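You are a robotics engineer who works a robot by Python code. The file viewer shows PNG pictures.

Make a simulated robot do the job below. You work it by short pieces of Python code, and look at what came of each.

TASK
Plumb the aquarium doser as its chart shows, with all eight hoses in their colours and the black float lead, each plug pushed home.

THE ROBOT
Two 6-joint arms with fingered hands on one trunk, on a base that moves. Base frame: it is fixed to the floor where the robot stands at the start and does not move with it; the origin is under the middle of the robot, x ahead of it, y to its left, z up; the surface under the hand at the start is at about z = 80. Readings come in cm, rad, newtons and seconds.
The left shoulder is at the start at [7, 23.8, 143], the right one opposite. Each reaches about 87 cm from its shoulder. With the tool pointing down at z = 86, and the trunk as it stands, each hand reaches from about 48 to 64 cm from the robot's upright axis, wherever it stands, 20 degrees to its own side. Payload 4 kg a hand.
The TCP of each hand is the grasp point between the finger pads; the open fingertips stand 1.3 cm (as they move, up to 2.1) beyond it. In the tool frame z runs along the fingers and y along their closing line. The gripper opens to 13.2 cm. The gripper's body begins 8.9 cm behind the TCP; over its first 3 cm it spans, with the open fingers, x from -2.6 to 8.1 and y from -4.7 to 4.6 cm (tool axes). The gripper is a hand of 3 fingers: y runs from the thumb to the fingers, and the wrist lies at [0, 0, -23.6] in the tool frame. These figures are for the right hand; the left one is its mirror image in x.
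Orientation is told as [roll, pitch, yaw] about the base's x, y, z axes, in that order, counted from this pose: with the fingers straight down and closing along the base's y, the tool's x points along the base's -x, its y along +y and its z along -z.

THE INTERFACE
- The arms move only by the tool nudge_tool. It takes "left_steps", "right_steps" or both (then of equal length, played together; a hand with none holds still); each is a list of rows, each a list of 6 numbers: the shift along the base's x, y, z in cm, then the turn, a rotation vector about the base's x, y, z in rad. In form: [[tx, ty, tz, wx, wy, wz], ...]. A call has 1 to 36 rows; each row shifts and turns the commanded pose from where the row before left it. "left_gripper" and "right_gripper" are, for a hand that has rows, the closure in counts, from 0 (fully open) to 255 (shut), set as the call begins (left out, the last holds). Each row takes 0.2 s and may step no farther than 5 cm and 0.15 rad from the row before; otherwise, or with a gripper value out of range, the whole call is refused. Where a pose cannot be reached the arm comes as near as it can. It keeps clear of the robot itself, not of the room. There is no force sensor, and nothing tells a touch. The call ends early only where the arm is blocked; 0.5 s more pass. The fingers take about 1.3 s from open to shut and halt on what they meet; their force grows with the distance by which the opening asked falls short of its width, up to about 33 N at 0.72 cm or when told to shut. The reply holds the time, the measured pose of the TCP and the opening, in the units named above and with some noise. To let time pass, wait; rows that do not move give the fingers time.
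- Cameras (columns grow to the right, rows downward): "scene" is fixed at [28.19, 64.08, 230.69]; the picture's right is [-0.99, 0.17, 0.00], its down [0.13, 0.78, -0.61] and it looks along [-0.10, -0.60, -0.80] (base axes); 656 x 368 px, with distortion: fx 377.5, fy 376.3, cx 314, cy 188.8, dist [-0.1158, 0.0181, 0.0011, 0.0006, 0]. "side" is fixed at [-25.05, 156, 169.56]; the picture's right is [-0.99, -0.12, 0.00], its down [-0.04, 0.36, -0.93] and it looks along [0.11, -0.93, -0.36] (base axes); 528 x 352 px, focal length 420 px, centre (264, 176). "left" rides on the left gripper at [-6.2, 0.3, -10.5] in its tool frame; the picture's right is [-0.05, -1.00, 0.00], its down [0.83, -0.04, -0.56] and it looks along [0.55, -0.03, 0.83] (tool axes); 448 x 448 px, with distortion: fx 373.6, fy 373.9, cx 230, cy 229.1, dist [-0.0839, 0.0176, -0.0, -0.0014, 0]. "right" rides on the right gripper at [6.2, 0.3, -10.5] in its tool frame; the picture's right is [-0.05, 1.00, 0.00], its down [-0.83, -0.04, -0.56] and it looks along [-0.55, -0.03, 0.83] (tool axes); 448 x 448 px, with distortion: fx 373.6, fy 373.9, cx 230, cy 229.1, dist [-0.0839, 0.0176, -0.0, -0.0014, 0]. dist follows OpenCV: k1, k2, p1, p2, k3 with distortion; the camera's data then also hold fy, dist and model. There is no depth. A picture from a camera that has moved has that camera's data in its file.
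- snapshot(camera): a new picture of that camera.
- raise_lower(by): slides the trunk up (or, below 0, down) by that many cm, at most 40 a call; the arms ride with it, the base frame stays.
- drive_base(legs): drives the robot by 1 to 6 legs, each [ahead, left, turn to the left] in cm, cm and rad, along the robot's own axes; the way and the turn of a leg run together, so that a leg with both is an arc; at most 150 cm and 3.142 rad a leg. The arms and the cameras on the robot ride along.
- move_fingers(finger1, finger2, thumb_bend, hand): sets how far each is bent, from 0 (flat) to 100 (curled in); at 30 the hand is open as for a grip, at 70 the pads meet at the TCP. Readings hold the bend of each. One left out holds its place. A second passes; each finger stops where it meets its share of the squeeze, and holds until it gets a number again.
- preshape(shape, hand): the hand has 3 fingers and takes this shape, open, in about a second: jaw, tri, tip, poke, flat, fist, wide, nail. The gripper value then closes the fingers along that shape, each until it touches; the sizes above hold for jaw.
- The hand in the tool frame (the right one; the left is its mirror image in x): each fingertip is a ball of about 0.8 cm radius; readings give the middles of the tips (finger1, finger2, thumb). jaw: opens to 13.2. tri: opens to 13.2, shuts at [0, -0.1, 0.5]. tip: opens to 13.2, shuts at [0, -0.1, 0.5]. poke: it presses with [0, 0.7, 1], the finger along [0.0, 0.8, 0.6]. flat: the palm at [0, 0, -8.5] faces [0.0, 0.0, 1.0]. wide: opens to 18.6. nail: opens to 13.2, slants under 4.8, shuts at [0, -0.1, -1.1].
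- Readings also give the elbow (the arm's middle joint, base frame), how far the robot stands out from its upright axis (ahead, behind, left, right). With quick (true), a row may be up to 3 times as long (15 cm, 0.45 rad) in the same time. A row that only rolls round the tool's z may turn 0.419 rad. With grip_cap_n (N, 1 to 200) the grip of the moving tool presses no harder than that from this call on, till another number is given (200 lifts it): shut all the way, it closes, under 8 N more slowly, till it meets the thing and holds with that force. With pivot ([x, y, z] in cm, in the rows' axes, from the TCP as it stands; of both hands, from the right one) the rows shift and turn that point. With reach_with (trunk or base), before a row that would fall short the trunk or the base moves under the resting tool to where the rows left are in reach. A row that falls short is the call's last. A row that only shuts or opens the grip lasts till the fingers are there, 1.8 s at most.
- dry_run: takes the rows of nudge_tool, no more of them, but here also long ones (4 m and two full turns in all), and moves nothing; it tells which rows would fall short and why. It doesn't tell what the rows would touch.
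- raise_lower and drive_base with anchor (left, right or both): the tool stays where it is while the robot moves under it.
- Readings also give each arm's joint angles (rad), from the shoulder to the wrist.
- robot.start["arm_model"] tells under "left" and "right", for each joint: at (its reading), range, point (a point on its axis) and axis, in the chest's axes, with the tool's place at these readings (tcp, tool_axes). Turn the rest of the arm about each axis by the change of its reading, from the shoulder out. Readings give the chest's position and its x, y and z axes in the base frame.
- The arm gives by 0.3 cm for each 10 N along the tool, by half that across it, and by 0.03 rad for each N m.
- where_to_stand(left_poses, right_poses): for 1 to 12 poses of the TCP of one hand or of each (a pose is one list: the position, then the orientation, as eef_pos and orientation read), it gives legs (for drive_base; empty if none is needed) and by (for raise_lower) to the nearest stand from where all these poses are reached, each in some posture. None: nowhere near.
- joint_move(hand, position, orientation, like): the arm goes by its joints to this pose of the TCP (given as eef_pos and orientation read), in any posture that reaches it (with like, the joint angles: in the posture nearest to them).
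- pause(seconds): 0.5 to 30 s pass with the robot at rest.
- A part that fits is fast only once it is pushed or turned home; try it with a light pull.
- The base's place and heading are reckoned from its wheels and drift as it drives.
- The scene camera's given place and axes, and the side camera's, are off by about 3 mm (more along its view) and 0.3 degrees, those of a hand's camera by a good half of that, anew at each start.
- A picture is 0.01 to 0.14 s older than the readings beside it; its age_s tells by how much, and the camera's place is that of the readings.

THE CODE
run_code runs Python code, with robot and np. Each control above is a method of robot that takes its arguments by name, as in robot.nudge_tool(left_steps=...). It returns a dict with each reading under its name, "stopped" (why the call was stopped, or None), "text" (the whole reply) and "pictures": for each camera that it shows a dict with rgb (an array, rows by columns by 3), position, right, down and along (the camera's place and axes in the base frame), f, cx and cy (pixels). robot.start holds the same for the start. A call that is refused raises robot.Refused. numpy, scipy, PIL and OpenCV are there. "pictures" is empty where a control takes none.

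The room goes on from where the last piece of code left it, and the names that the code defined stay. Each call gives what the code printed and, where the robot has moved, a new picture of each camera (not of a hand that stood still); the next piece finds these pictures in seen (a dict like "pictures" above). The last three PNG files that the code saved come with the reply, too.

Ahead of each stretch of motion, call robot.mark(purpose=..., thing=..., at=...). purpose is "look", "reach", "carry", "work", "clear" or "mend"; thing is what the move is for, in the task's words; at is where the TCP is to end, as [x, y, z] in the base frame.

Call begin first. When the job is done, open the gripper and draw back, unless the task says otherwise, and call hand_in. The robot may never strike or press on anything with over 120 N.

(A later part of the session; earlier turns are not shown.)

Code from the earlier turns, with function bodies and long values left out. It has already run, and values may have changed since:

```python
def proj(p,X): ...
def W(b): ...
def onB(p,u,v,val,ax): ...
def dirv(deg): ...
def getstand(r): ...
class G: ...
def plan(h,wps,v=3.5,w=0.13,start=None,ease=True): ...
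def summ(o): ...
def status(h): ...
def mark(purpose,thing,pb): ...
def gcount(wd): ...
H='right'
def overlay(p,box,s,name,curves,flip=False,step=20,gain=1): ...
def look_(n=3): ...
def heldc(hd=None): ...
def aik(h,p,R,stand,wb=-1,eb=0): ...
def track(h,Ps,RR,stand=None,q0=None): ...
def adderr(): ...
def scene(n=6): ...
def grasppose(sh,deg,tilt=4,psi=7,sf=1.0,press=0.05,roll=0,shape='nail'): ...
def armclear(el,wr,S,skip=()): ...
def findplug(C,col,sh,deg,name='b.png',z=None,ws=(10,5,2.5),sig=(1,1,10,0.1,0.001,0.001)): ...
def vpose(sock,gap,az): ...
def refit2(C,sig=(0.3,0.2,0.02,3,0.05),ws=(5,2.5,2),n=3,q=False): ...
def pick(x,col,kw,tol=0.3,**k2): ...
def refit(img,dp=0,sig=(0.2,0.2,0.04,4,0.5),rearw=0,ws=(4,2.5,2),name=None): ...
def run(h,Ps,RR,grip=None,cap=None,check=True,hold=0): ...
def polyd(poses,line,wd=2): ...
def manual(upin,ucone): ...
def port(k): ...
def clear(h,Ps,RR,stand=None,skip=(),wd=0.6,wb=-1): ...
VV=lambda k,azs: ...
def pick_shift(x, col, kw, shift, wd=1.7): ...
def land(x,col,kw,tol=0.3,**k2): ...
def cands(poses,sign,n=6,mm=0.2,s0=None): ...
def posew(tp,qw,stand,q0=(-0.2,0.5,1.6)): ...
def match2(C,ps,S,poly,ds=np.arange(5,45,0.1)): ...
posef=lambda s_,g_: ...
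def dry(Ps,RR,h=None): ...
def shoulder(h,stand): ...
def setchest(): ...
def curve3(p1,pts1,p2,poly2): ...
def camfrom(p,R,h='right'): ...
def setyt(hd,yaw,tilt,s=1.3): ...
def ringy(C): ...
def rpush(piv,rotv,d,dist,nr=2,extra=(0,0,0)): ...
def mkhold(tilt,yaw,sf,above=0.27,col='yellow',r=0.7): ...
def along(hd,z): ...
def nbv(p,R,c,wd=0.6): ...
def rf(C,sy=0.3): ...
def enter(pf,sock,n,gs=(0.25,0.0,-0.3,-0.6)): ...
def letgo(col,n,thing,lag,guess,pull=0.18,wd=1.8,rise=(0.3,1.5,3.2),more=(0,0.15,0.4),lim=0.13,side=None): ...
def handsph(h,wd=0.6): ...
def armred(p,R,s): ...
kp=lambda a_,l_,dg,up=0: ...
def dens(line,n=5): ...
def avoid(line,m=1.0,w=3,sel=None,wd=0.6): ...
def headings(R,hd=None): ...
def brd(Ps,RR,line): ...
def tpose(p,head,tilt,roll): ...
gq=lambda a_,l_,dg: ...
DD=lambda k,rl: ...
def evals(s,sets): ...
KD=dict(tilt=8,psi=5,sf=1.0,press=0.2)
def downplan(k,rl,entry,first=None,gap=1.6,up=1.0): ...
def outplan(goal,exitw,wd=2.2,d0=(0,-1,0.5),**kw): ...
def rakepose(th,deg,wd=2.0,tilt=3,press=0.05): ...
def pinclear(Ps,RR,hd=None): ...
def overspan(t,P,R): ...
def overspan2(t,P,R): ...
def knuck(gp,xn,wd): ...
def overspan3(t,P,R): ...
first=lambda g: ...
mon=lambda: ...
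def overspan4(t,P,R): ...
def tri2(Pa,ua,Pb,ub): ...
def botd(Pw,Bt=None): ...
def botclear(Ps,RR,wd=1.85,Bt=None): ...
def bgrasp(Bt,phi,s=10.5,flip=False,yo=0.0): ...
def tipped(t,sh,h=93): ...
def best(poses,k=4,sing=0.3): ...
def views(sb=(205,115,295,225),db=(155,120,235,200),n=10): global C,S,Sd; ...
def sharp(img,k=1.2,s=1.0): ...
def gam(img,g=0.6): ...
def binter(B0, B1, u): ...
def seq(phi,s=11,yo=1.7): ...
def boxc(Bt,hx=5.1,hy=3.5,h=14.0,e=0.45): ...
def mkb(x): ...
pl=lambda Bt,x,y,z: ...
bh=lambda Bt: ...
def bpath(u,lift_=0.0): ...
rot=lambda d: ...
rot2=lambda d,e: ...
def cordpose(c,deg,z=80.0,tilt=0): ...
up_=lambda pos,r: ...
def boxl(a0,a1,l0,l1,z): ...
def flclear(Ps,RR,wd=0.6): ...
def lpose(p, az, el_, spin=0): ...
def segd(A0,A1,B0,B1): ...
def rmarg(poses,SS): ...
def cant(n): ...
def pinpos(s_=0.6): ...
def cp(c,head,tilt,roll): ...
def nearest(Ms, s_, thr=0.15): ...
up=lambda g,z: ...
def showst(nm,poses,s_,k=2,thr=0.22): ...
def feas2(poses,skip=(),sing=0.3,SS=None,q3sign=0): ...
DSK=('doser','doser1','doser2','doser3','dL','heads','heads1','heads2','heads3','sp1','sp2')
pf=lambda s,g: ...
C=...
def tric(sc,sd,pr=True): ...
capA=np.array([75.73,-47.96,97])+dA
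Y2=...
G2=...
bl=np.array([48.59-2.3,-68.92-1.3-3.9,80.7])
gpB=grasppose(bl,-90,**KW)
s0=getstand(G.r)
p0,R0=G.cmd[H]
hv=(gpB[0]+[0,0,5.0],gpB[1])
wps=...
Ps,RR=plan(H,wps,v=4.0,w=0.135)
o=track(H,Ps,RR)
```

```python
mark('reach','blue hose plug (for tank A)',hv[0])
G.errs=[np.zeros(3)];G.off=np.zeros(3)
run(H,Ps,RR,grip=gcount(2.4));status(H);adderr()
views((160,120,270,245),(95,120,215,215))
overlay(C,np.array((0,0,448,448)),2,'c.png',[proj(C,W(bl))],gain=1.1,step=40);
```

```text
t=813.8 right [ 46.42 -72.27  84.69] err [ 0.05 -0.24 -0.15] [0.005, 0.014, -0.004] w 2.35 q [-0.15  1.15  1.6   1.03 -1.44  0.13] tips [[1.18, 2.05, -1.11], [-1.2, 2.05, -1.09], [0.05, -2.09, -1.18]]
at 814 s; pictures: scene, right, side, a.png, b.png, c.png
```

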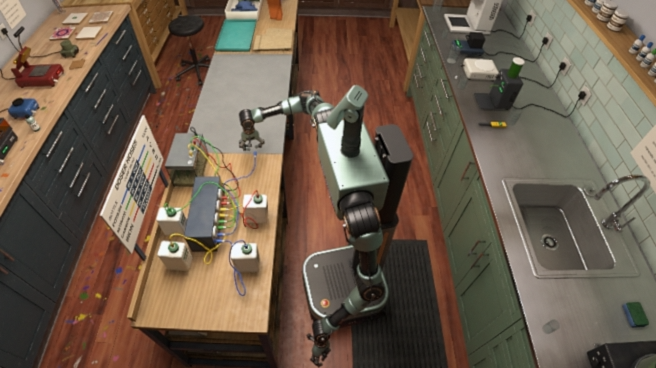

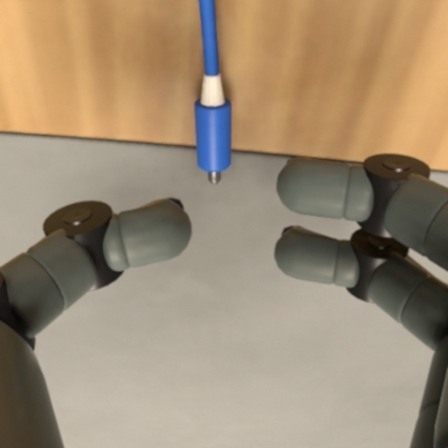

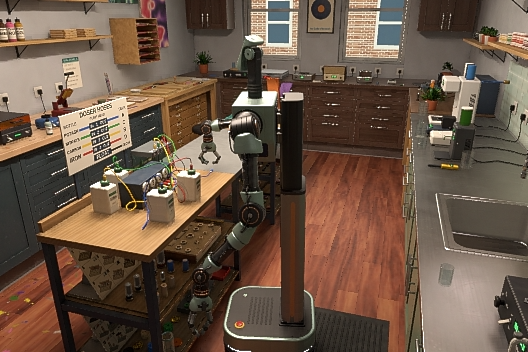

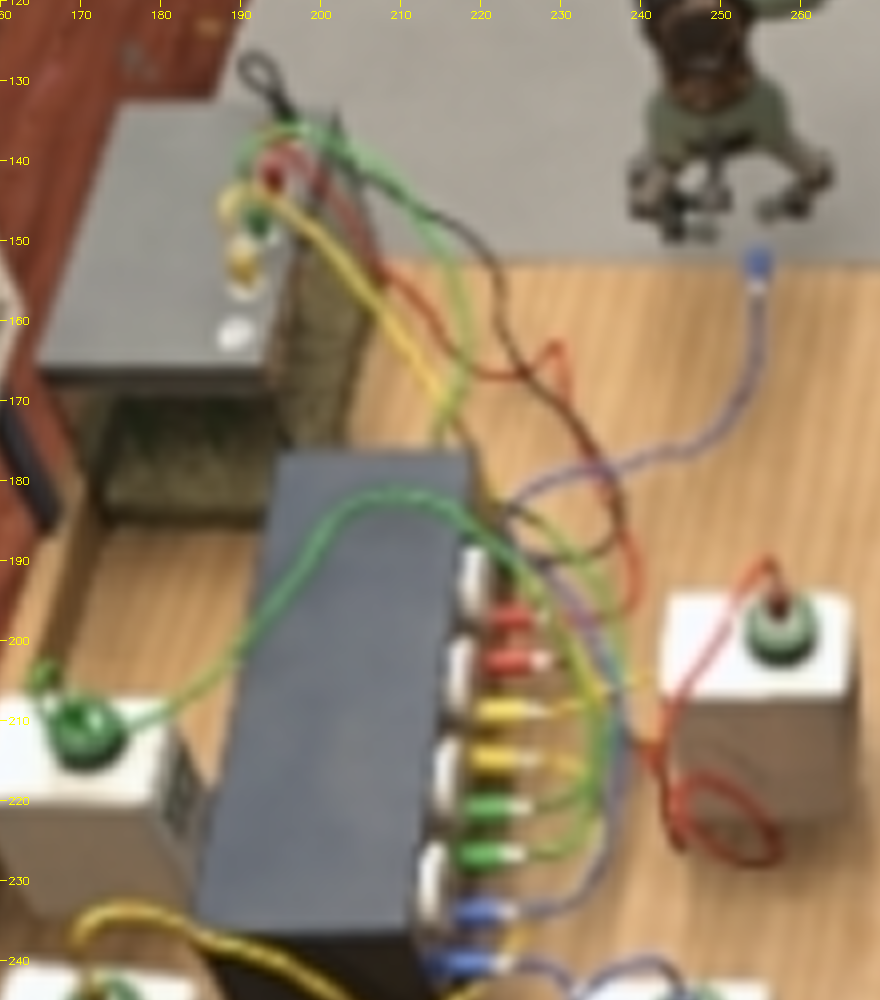

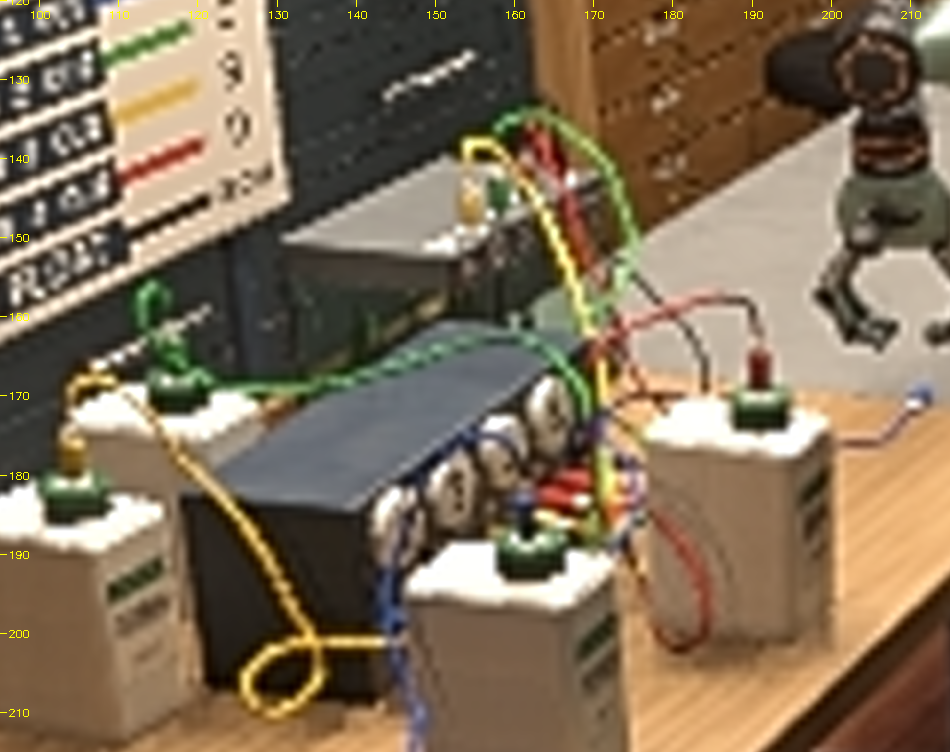

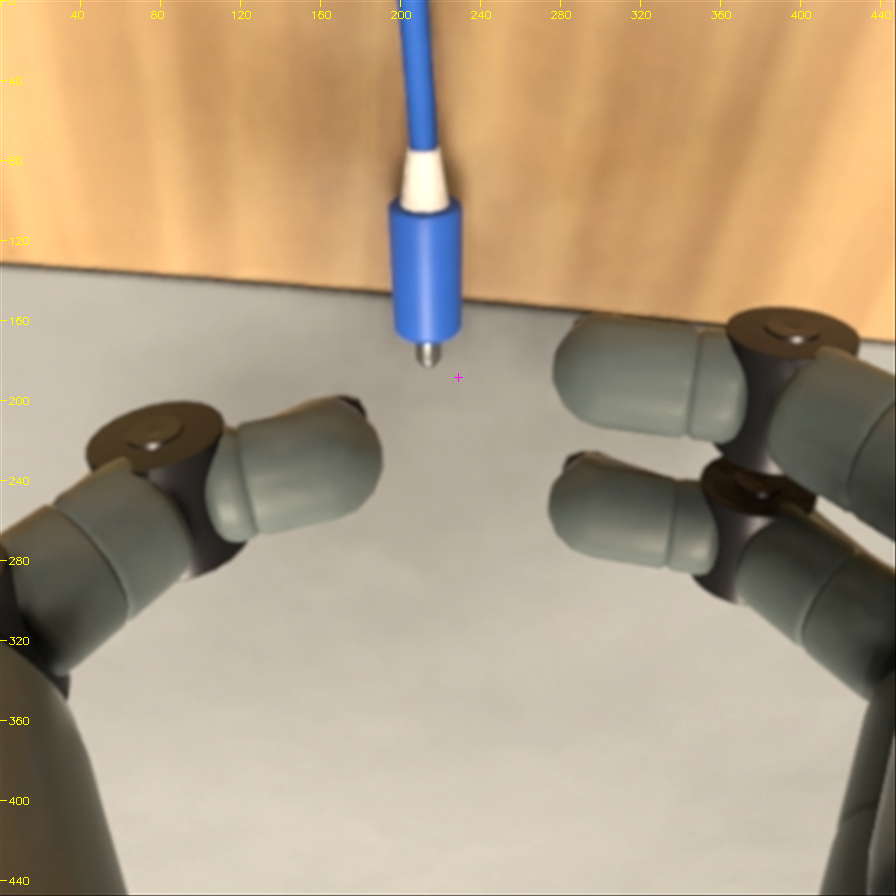

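```python
C=look_(6)
sh=onB(C,213.6,163,80.7,2);rr=onB(C,212.6,100,80.7,2);dg=np.degrees(np.arctan2(*(sh-rr)[[1,0]]));print(sh,dg,np.linalg.norm(sh-rr))
x=findplug(C,'blue',sh,dg,name='a.png')
x2=findplug(C,'blue',x,x[2],name=None,sig=(1,1,10,0.001,0.001,1),ws=(4,2.5,2))
S=scene(24);overlay(S,np.array((212,165,250,222)),18,'b.png',[],step=5,gain=1.15);
```

```text
[ 45.62 -72.86  80.7 ] -89.13515465834139 2.7269659545499825
plug [ 45.62 -72.85 -89.     0.7    2.64  80.69] rms 0.19 38
plug [ 45.62 -72.78 -89.     0.69   2.64  80.81] rms 0.18 38
at 814 s; pictures: a.png, b.png
```

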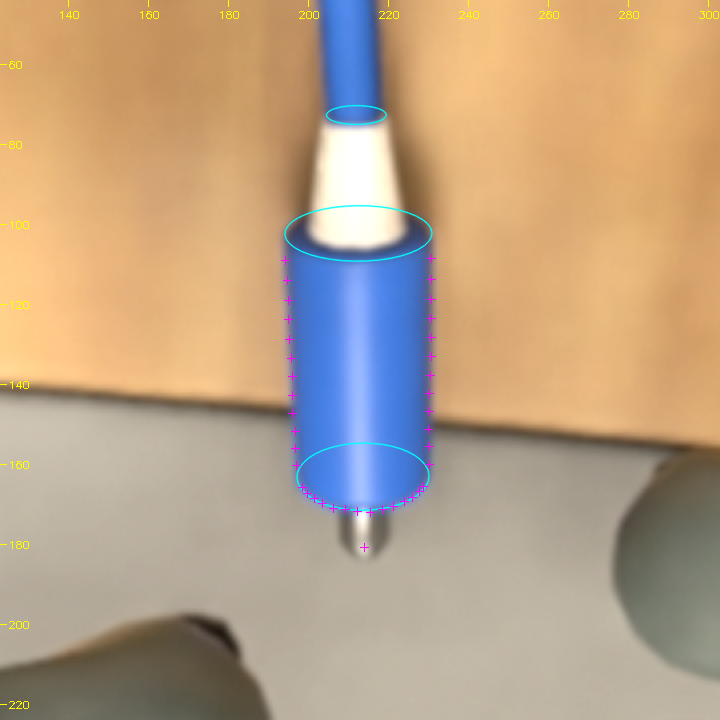

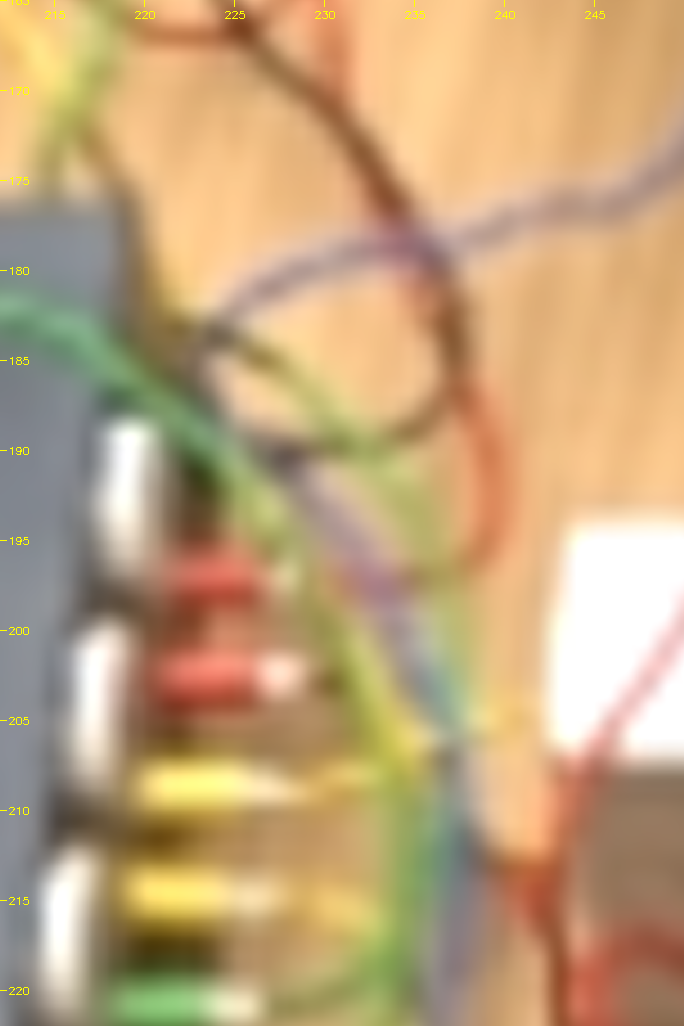

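```python
mark('reach','blue hose plug (for tank A)',grasppose([x[0],x[1],x[5]],x[2],**KD)[0])
ok=pick(x,'blue',KD)
print(ok);status(H)
```

```text
t=815.3 right [ 45.51 -70.75  79.92] err [-0.02 -0.01  0.01] [-0.001, 0.008, -0.004] w 2.38 q [-0.15  0.98  1.59  0.84 -1.43  0.09] tips [[1.18, 2.05, -1.11], [-1.2, 2.05, -1.09], [0.05, -2.09, -1.18]]
plug [ 45.66 -73.06 -88.97   0.7    2.64  80.69] rms 0.21 38
z 79.92 target 79.83733137699096
t=816.5 right [ 45.49 -70.73  79.88] err [-0.03  0.01 -0.03] [0.001, 0.008, -0.004] w 0.76 q [-0.15  0.98  1.59  0.84 -1.43  0.09] tips [[1.21, 0.97, -1.15], [-1.21, 1.07, -1.09], [0.03, -1.42, -1.15]]
t=817.9 right [ 45.53 -71.11  82.71] err [ 0.01 -0.37 -0.2 ] [-0.001, 0.009, -0.004] w 0.46 q [-0.2   1.1   1.66  0.95 -1.42  0.15] tips [[1.22, 0.84, -1.23], [-1.22, 1.01, -1.13], [-0.03, -1.17, -1.23]]
pick z 79.85866568849548
hold [ 0.04 -0.18 -0.   -0.91 -0.04] rms 0.33 n 21 sh [-2.31 -0.29 -0.51] d [-0.98 -0.1   0.14]
tips s [3.69 1.29 2.25] above [0.22 0.46 0.39] yaw 5.9 tilt 8.0
True
t=817.9 right [ 45.53 -71.11  82.71] err [ 0.01 -0.37 -0.2 ] [-0.001, 0.009, -0.004] w 0.46 q [-0.2   1.1   1.66  0.95 -1.42  0.15] tips [[1.22, 0.84, -1.23], [-1.22, 1.01, -1.13], [-0.03, -1.17, -1.23]]
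at 818 s; pictures: scene, right, side, a.png
```

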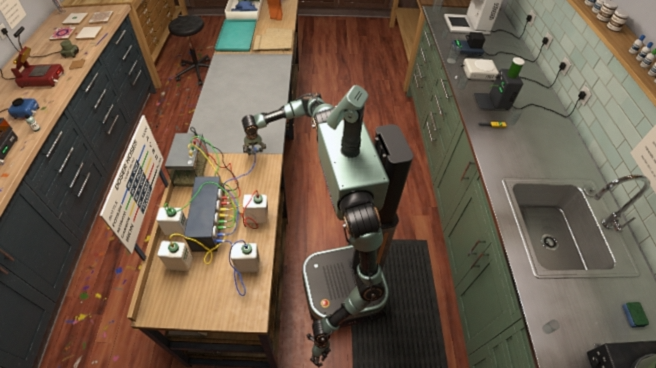

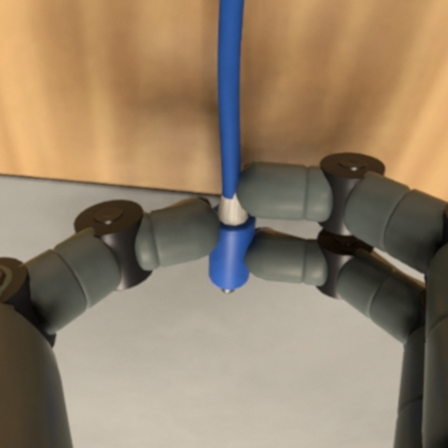

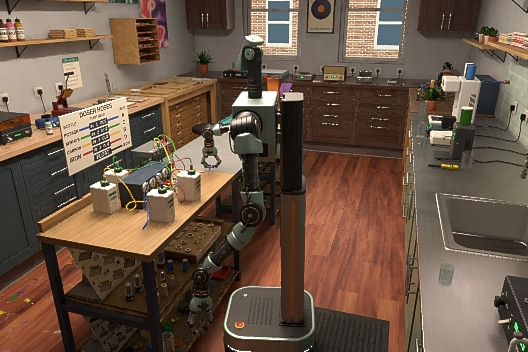

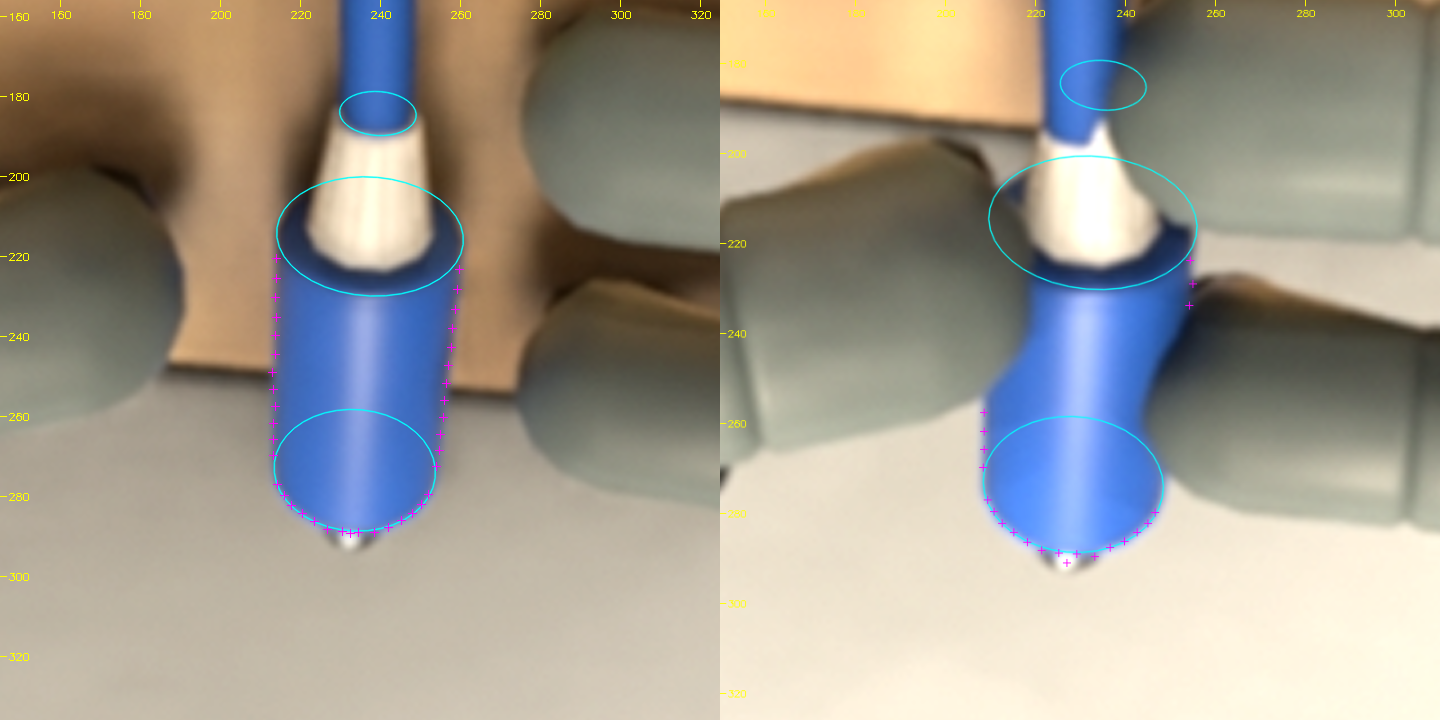

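```python
C=look_(8);refit2(C);G.hold=along(G.hold,-0.5);rf(C);manual(227.3,231)
print(G.hold)
overlay(C,np.array((190,170,280,310)),7,'a.png',heldc(),gain=1.2,step=10)
AZ=155
goal=vpose(capA+dirv(AZ)*0.5,3.5,AZ);print(goal[0],goal[1][:,2])
p0,R0=G.cmd[H]
wps=[tpose((46.3,-68.5,87),-98,2,0),tpose((48.5,-62.5,92.5),-135,-12,0),tpose((52,-54.5,100),-172,-38,0),tpose((60.5,-49.5,107),-198,-66,0),tpose((69.5,-51,107),-205,-80,0),goal]
Ps,RR=plan(H,wps,v=3.0,w=0.12)
o=track(H,Ps,RR);print(len(Ps),summ(o));print(clear(H,Ps,RR,skip=('sp1','sp2','blk')))
print(polyd(list(zip(Ps,RR)),Y2,.6));print(polyd(list(zip(Ps,RR)),G2,.6))
for i in range(0,len(Ps),2): print(i,Ps[i],o[i][0].round(2),round(o[i][1],2))
```

```text
refit2 [ 0.04 -0.    0.    0.1 ] dpitch -1.6 res -0.07 sh [-2.35 -0.3  -0.46]
tips s [3.74 1.35 2.31] above [0.16 0.46 0.37] yaw 5.8 tilt 9.6
refit2 [ 0.    0.   -0.    0.01] dpitch -0.1 res -0.03 sh [-2.32 -0.3  -0.5 ]
tips s [3.71 1.31 2.28] above [0.12 0.43 0.34] yaw 5.8 tilt 9.7
manual [-0.02  0.02]
tips s [3.69 1.28 2.3 ] above [0.12 0.43 0.34] yaw 4.4 tilt 9.7
{'sh': array([-2.32, -0.32, -0.5 ]), 'd': array([-0.98, -0.08,  0.17]), 'n': array([-0.17, -0.  , -0.99]), 'r': 0.7, 'pin': 1.0, 'col': 'blue', 'L': 2.64}
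[ 75.5  -53.35 103.83] [ 0.89 -0.43 -0.17]
27 rows 27 minmargin -1.00@6 maxstep 0.48 endq [ 0.35  0.18  1.6  -0.71 -0.8   2.33] elbowz 97
{'pB': (-0.3, 26, 9), 'pI': (2.6, 23, 46)}
[18.  17.6 17.2 17.  16.8 16.7 16.3 15.9 15.6 15.5 15.2 15.2 15.2 15.3 15.6 15.9 16.5 16.7 16.9 16.7 15.8 13.8 11.3  8.8  6.4  3.7  2.6]
[15.5 14.8 14.  13.5 13.  12.6 12.3 12.  11.7 11.2 10.9 10.7 10.8 10.9 11.2 11.5 12.2 12.7 13.  13.  12.5 11.4 10.5  9.8  8.8  7.1  6.1]
0 [ 45.71 -70.2   84.03] [-0.19  1.12  1.67  0.99 -1.43  0.21] 0.57
2 [ 46.4  -68.21  87.36] [-0.17  1.21  1.7   1.17 -1.44  0.45] 0.57
4 [ 47.11 -66.22  89.41] [-0.24  1.34  1.75  1.33 -1.31  0.71] 0.7
6 [ 47.85 -64.18  91.06] [-0.4   1.57  1.8   1.55 -1.04  0.98] -1
8 [ 48.68 -62.02  92.94] [-0.37  1.57  1.88  1.51 -0.98  1.28] -1
10 [ 49.54 -59.59  95.09] [-0.36  1.57  2.03  1.32 -0.87  1.69] -1
12 [ 50.51 -57.06  97.36] [-0.35  1.57  2.17  1.04 -0.83  2.15] -1
14 [ 51.81 -54.76  99.7 ] [-0.35  1.57  2.29  0.77 -0.87  2.58] -1
16 [ 53.83 -52.52 102.58] [-0.34  1.57  2.38  0.48 -1.01  2.9 ] -1
18 [ 56.88 -50.39 105.66] [-0.02  0.7   2.39  0.13 -1.44  2.29] 0.12
20 [ 60.71 -49.5  107.  ] [ 0.07  0.25  2.28 -0.31 -1.32  2.08] 0.23
22 [ 66.51 -50.33 107.  ] [ 0.16  0.15  2.04 -0.54 -1.06  2.16] 0.47
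24 [ 72.05 -51.8  106.3 ] [ 0.28  0.15  1.79 -0.67 -0.9   2.27] 0.55
26 [ 75.5  -53.35 103.83] [ 0.35  0.18  1.6  -0.71 -0.8   2.33] 0.58
at 818 s; pictures: a.png
```

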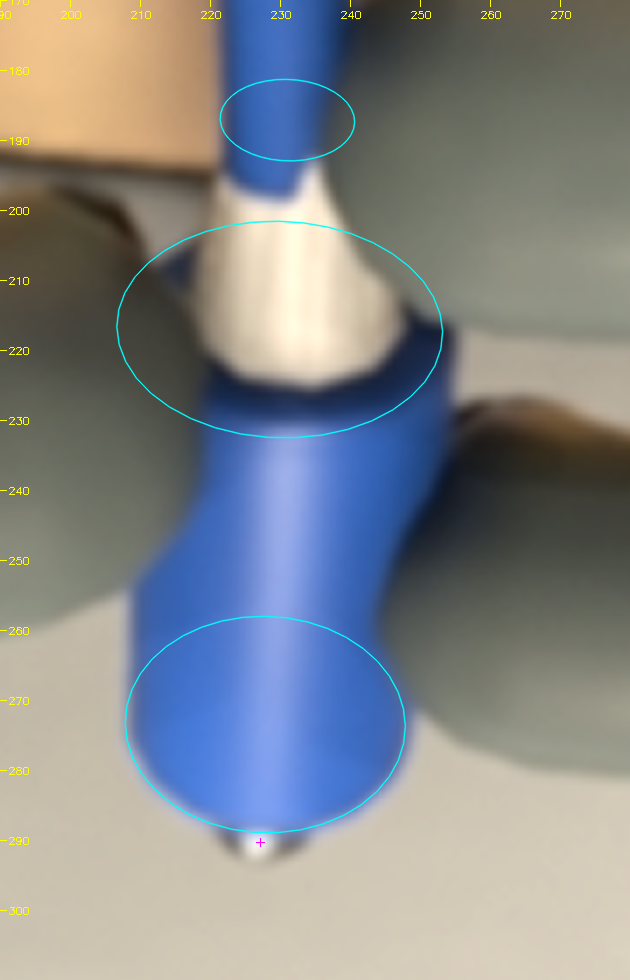

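```python
refit(C,dp=1.3,sig=(0.3,0.1,0.02,0.3,0.05),ws=(4,2));manual(227.3,233.3)
goal=vpose(capA+dirv(AZ)*0.5,3.5,AZ)
s0=getstand(G.r)
for P_ in [(47,-65,91),(49,-61,95),(51,-57,99),(54,-53,103),(58,-50,106)]:
    print(P_)
    for hd_ in (-100,-130,-160,-190,-215):
        row=[]
        for t in (0,-15,-30,-45,-60):
            best=-9
            for rl in (-15,0,15):
                q,m,el,wr=aik(H,*tpose(P_,hd_,t,rl),s0[None],-1);mm=min(m[0],1.42-q[0,1]);
                if mm>best: best=mm;br_=rl
            row.append('%5.2f(%3d)'%(best,br_))
        print('  ',hd_,' '.join(row))
```

```text
refit [-0.04  0.03 -0.   -0.53 -0.    0.  ] rms 0.38 n 21 sh [-2.28 -0.28 -0.54] d [-0.98 -0.09  0.15]
manual [-0.02 -0.  ]
tips s [3.65 1.25 2.24] above [0.17 0.43 0.36] yaw 5.2 tilt 8.4
(47, -65, 91)
   -100  0.19(  0)  0.16( 15)  0.27( 15)  0.26( 15)  0.32(  0)
   -130  0.19(  0)  0.11( 15) -1.00(-15) -1.00(-15) -1.00(-15)
   -160  0.31(-15) -1.00(-15) -1.00(-15) -1.00(-15) -1.00(-15)
   -190  0.19(  0)  0.16(-15) -1.00(-15) -1.00(-15) -1.00(-15)
   -215  0.19(  0)  0.15(-15)  0.31(-15)  0.30(-15)  0.30(-15)
(49, -61, 95)
   -100  0.18(  0)  0.07(  0)  0.20( 15)  0.29( 15)  0.28( 15)
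   -130  0.26(-15)  0.21( 15) -1.00(-15) -1.00(-15) -1.00(-15)
   -160  0.21( 15) -1.00(-15) -1.00(-15) -1.00(-15) -1.00(-15)
   -190  0.18(  0)  0.18(-15)  0.03(-15) -1.00(-15) -1.00(-15)
   -215  0.18(  0)  0.19(  0)  0.07(-15)  0.25(-15)  0.24(-15)
(51, -57, 99)
   -100  0.30(-15)  0.29(  0)  0.10( 15)  0.27( 15)  0.35( 15)
   -130  0.01(-15)  0.23( 15) -1.00(-15) -1.00(-15) -1.00(-15)
   -160  0.01( 15)  0.30(-15) -1.00(-15) -1.00(-15) -1.00(-15)
   -190  0.29( 15)  0.30(  0)  0.21(-15)  0.12(-15)  0.10(-15)
   -215  0.14( 15)  0.06(  0)  0.17(  0)  0.17(-15)  0.20(-15)
(54, -53, 103)
   -100 -0.05(-15)  0.30(-15)  0.32(  0)  0.27(  0)  0.33( 15)
   -130 -0.24(-15)  0.26(-15)  0.27( 15) -1.00(-15) -1.00(-15)
   -160 -0.20( 15)  0.28( 15)  0.24(-15) -1.00(-15) -1.00(-15)
   -190 -0.01( 15)  0.30( 15)  0.27(  0)  0.14(-15)  0.08(-15)
   -215  0.12( 15)  0.19( 15)  0.10( 15)  0.15(-15)  0.24(-15)
(58, -50, 106)
   -100 -0.21(-15)  0.09(-15)  0.43(-15)  0.33(  0)  0.47(  0)
   -130 -0.30(-15) -0.02(-15)  0.39(  0)  0.28( 15) -1.00(-15)
   -160 -0.30( 15)  0.02( 15)  0.37( 15)  0.23(-15) -1.00(-15)
   -190 -0.17( 15)  0.09( 15)  0.40( 15)  0.23( 15)  0.16(-15)
   -215 -0.10( 15) -0.01( 15)  0.07( 15)  0.21( 15)  0.27(  0)
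at 818 s; pictures: none, as the robot has not moved
```

```python
wps=[tpose((46.2,-68,87),-105,3,0),tpose((47.6,-64,91.5),-145,1,0),tpose((49.8,-59.8,96),-183,-5,0),tpose((52.8,-55,100.8),-197,-19,0),tpose((57.3,-51,105),-200,-36,0),tpose((63.5,-49.8,107),-201,-57,0),tpose((70.3,-51.3,106.3),-201,-74,0),goal]
Ps,RR=plan(H,wps,v=3.0,w=0.13)
o=track(H,Ps,RR);print(len(Ps),summ(o));print(clear(H,Ps,RR,skip=('sp1','sp2','blk')))
print(polyd(list(zip(Ps,RR)),Y2,.6));print(polyd(list(zip(Ps,RR)),G2,.6))
for i in range(0,len(Ps),1): print(i,Ps[i],o[i][0].round(2),round(o[i][1],2))
print(dry(Ps,RR))
```

```text
27 rows 27 minmargin 0.05@17 maxstep 0.24 endq [ 0.34  0.18  1.59 -0.76 -0.78  2.35] elbowz 98
{'pB': (-0.3, 26, 9), 'pI': (3.4, 26, 46), 'table': (3.9, 0, 0)}
[18.  17.6 17.4 17.3 16.9 16.5 16.2 16.  16.  16.2 16.5 16.2 15.9 15.6 15.4 15.3 15.5 15.9 16.2 15.8 15.  13.8 11.7  8.8  6.2  3.6  2.6]
[15.5 14.6 13.5 12.7 11.9 11.4 11.  10.7 10.6 10.8 11.1 11.4 11.8 11.4 10.8 10.6 10.8 11.6 12.5 12.7 12.4 11.9 10.8  9.7  8.4  7.1  6.1]
0 [ 45.65 -70.19  83.78] [-0.18  1.11  1.67  0.97 -1.44  0.22] 0.57
1 [ 45.87 -69.23  85.27] [-0.17  1.13  1.69  1.03 -1.47  0.36] 0.54
2 [ 46.11 -68.32  86.57] [-0.15  1.16  1.71  1.08 -1.49  0.5 ] 0.52
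3 [ 46.35 -67.5   87.63] [-0.13  1.17  1.72  1.11 -1.51  0.64] 0.49
4 [ 46.58 -66.74  88.53] [-0.11  1.16  1.74  1.12 -1.54  0.78] 0.46
5 [ 46.82 -66.02  89.33] [-0.09  1.16  1.75  1.12 -1.57  0.92] 0.44
6 [ 47.08 -65.32  90.08] [-0.06  1.15  1.77  1.13 -1.6   1.06] 0.41
7 [ 47.35 -64.61  90.84] [-0.03  1.14  1.78  1.13 -1.63  1.2 ] 0.38
8 [ 47.66 -63.86  91.66] [-0.01  1.13  1.79  1.13 -1.66  1.34] 0.35
9 [ 47.98 -63.14  92.44] [-0.    1.14  1.82  1.14 -1.65  1.49] 0.36
10 [ 48.33 -62.45  93.19] [ 0.    1.14  1.84  1.15 -1.65  1.64] 0.36
11 [ 48.73 -61.72  93.98] [ 0.02  1.14  1.87  1.14 -1.66  1.79] 0.35
12 [ 49.2  -60.87  94.88] [ 0.05  1.12  1.89  1.12 -1.68  1.93] 0.32
13 [ 49.78 -59.83  95.97] [ 0.1   1.08  1.91  1.09 -1.73  2.07] 0.27
14 [ 50.64 -58.29  97.52] [ 0.1   1.07  2.    1.03 -1.72  2.23] 0.29
15 [ 51.83 -56.33  99.47] [ 0.17  0.98  2.07  0.9  -1.8   2.34] 0.21
16 [ 53.22 -54.49 101.32] [ 0.24  0.84  2.13  0.72 -1.9   2.38] 0.11
17 [ 54.97 -52.59 103.23] [ 0.29  0.68  2.18  0.49 -1.96  2.31] 0.05
18 [ 56.93 -51.15 104.8 ] [ 0.33  0.51  2.2   0.25 -1.96  2.2 ] 0.05
19 [ 58.94 -50.48 105.81] [ 0.32  0.41  2.2   0.06 -1.86  2.12] 0.14
20 [ 61.07 -50.   106.64] [ 0.31  0.31  2.19 -0.1  -1.72  2.06] 0.28
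21 [ 63.41 -49.8  107.  ] [ 0.28  0.24  2.15 -0.23 -1.54  2.03] 0.37
22 [ 66.19 -50.17 106.86] [ 0.26  0.22  2.07 -0.32 -1.33  2.06] 0.44
23 [ 69.2  -50.98 106.48] [ 0.25  0.21  1.96 -0.4  -1.11  2.13] 0.56
24 [ 71.9  -51.81 105.84] [ 0.28  0.2   1.82 -0.52 -0.95  2.19] 0.6
25 [ 74.42 -52.81 104.53] [ 0.32  0.18  1.67 -0.67 -0.83  2.28] 0.58
26 [ 75.5  -53.3  103.81] [ 0.34  0.18  1.59 -0.76 -0.78  2.35] 0.58
True
at 818 s; pictures: scene, side
```

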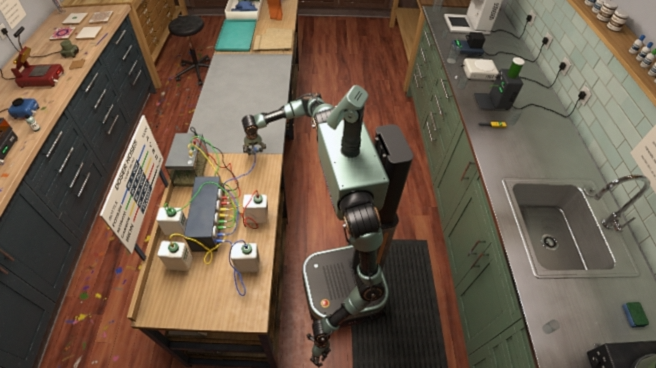

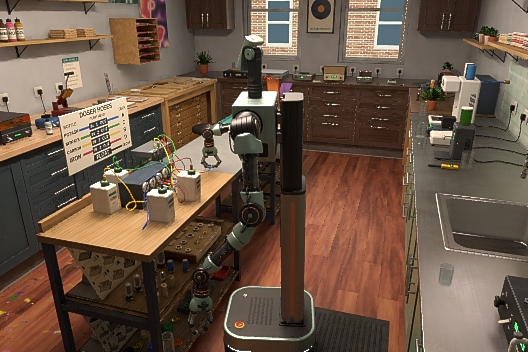

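```python
wps[3]=tpose((52.8,-55,100.5),-197,-22,0);wps[4]=tpose((57.3,-51,104.6),-200,-42,0);wps[5]=tpose((63.5,-49.8,106.8),-201,-60,0)
Ps,RR=plan(H,wps,v=3.0,w=0.13)
o=track(H,Ps,RR);print(len(Ps),summ(o),max(x_[0][1] for x_ in o))
assert dry(Ps,RR)
mark('carry','blue hose plug to tank A',goal[0])
k=18
run(H,Ps[:k],RR[:k]);status(H)
views((175,125,265,245),(135,105,215,205))
```

```text
27 rows 27 minmargin 0.13@18 maxstep 0.26 endq [ 0.34  0.18  1.59 -0.76 -0.78  2.35] elbowz 98 1.165634343130102
t=822.0 right [ 54.37 -53.58 102.24] err [ 0.02 -0.4   0.  ] [-0.002, 0.002, -0.003] w 0.42 q [ 0.19  0.78  2.23  0.54 -1.85  2.39] tips [[1.22, 0.84, -1.23], [-1.22, 1.01, -1.13], [-0.03, -1.17, -1.23]]
at 822 s; pictures: scene, right, side, a.png, b.png
```

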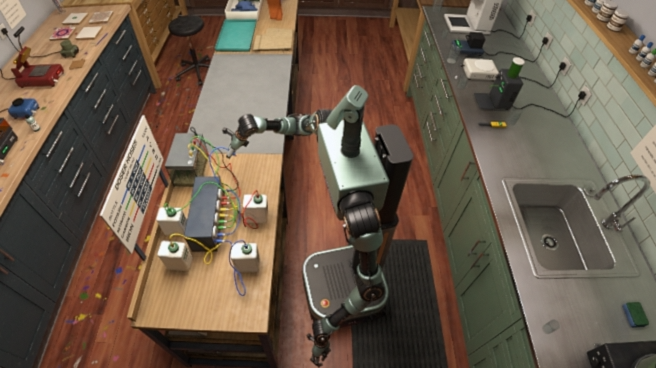

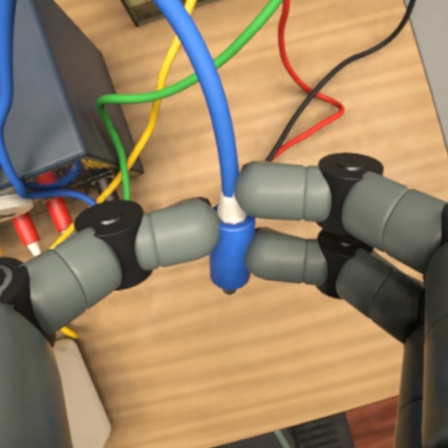

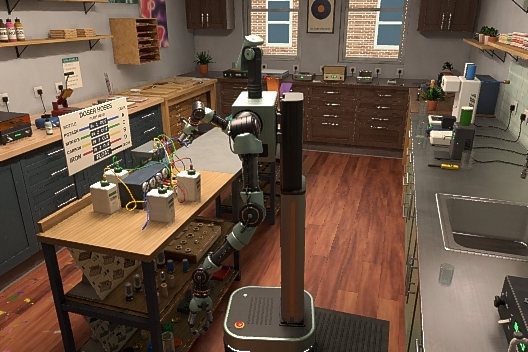

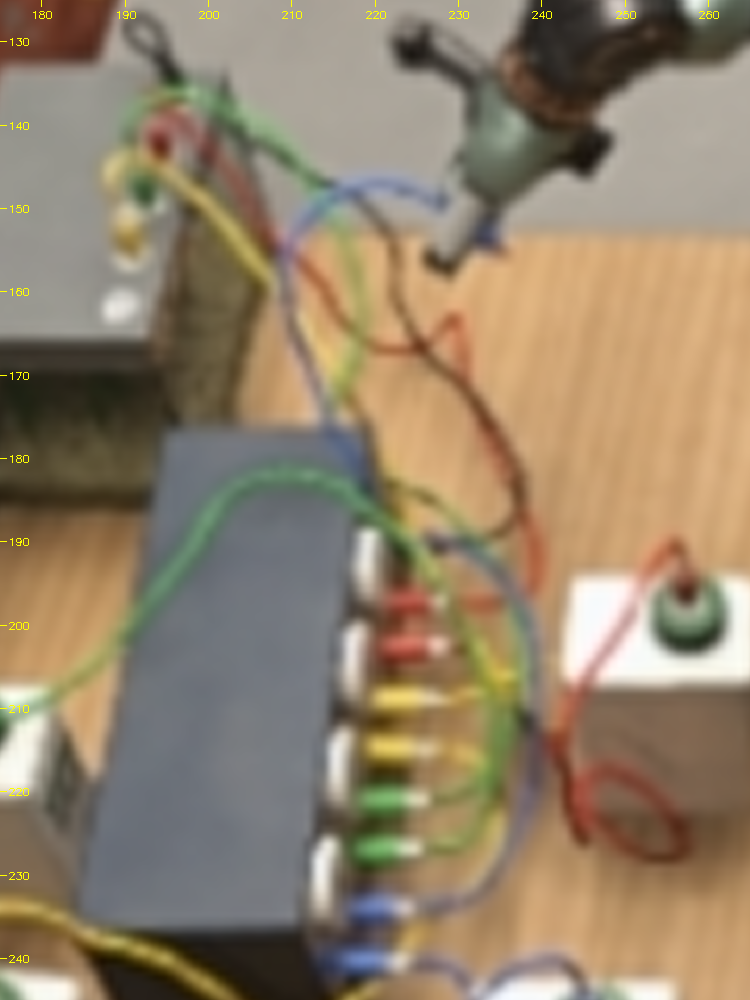

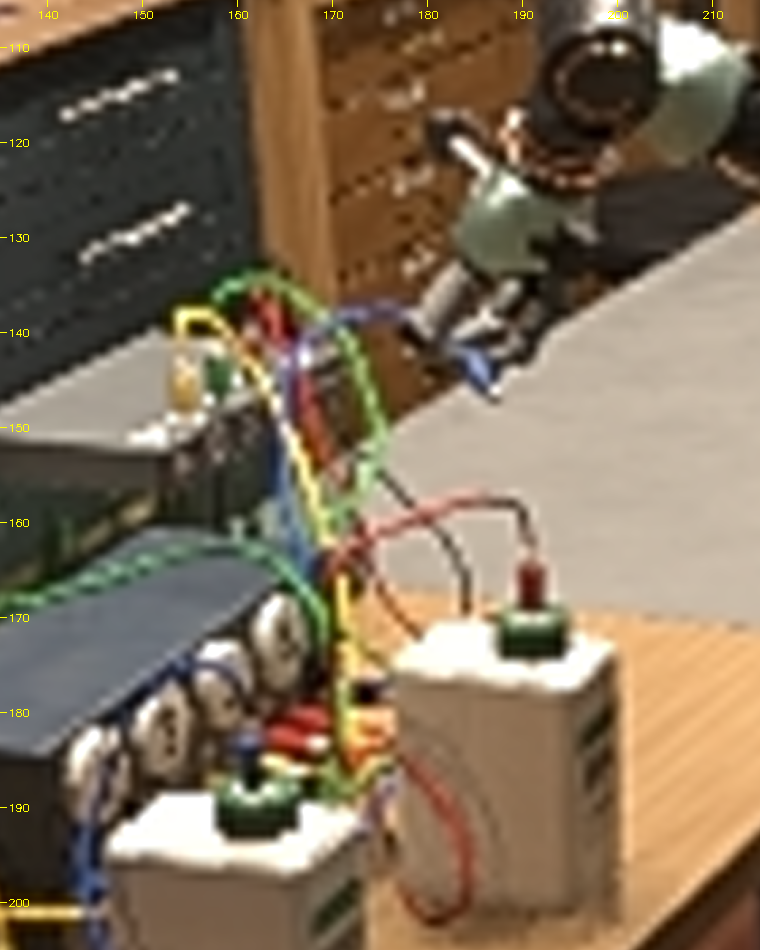

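```python
run(H,Ps[18:24],RR[18:24]);status(H)
views((170,125,255,245),(130,105,210,205))
```

```text
t=824.2 right [ 69.26 -51.27 106.07] err [ 0.1  -0.3  -0.37] [-0.001, 0.003, 0.006] w 0.39 q [ 0.24  0.23  1.96 -0.4  -1.09  2.14] tips [[1.25, 0.8, -1.17], [-1.22, 1.01, -1.13], [-0.03, -1.17, -1.23]]
at 824 s; pictures: scene, right, side, a.png, b.png
```

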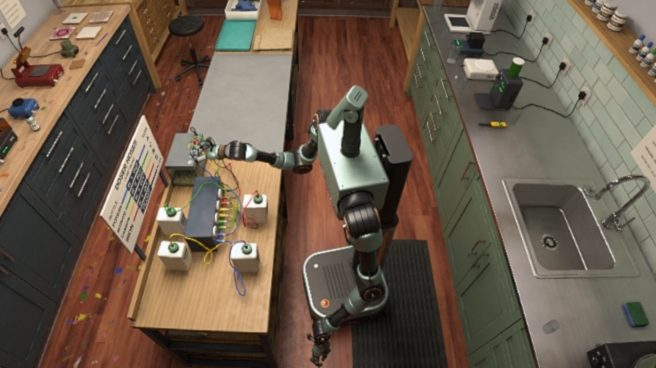

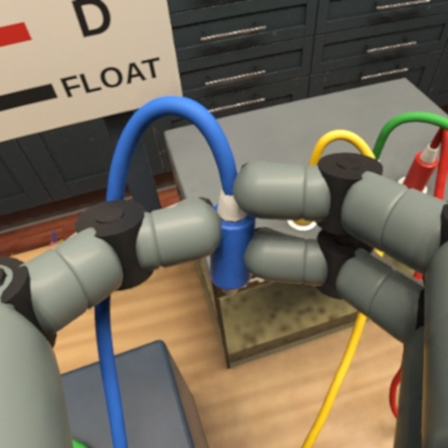

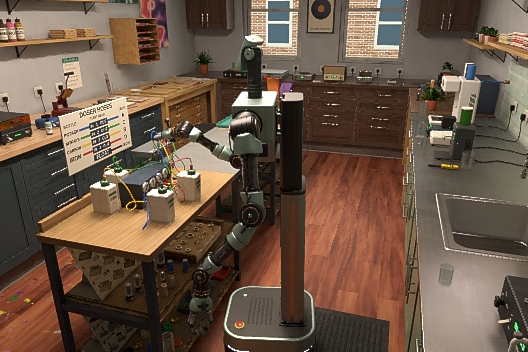

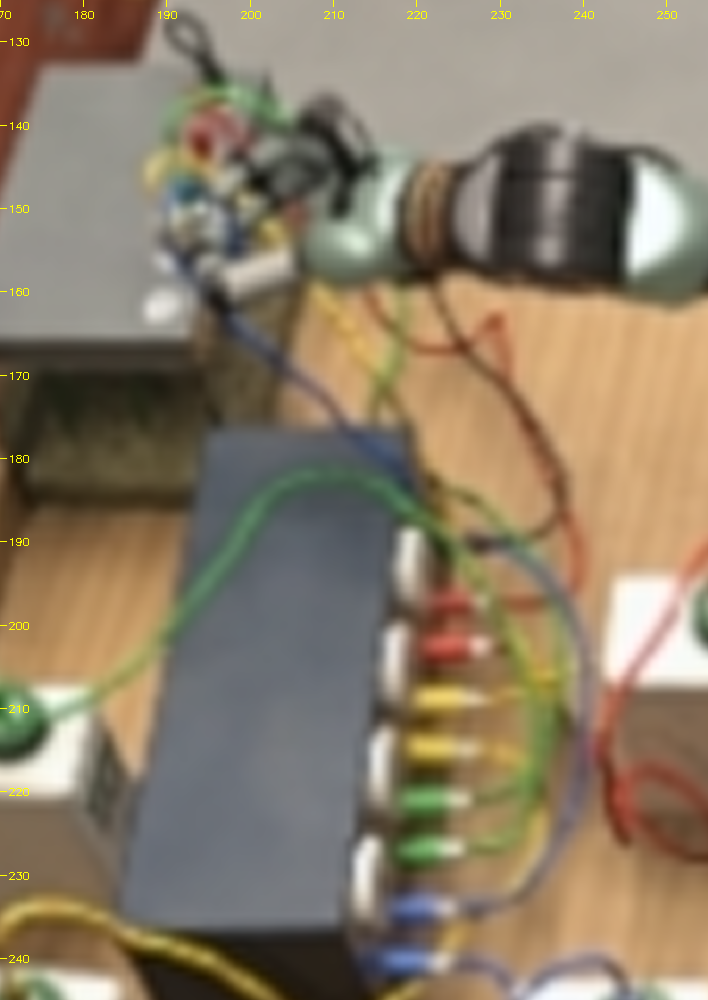

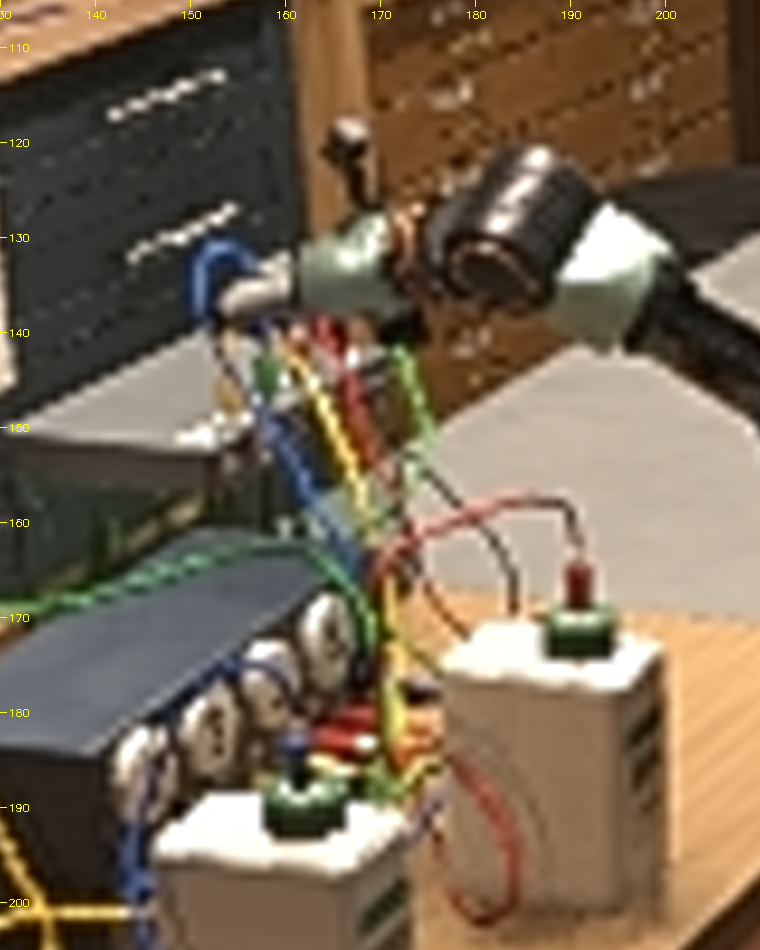

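```python
Ps2,RR2=plan(H,[(Ps[24],RR[24]),goal],v=1.8,w=0.1);print(len(Ps2),dry(Ps2,RR2))
run(H,Ps2,RR2,hold=1);status(H);G.errs=G.errs[-1:];adderr();print(G.off)
views((170,125,255,245),(130,105,210,205))
C=look_(8)
overlay(C,np.array((100,60,400,400)),3,'c.png',[proj(C,W(capA))]+heldc(),gain=1.1,step=20);
```

```text
6 True
t=826.7 right [ 75.44 -53.45 103.88] err [-0.07 -0.14  0.07] [-0.0, -0.001, 0.001] w 0.39 q [ 0.34  0.18  1.6  -0.75 -0.78  2.35] tips [[1.25, 0.8, -1.17], [-1.22, 1.01, -1.13], [-0.03, -1.17, -1.23]]
[-0.03 -0.26 -0.07]
at 827 s; pictures: scene, right, side, a.png, b.png, c.png
```

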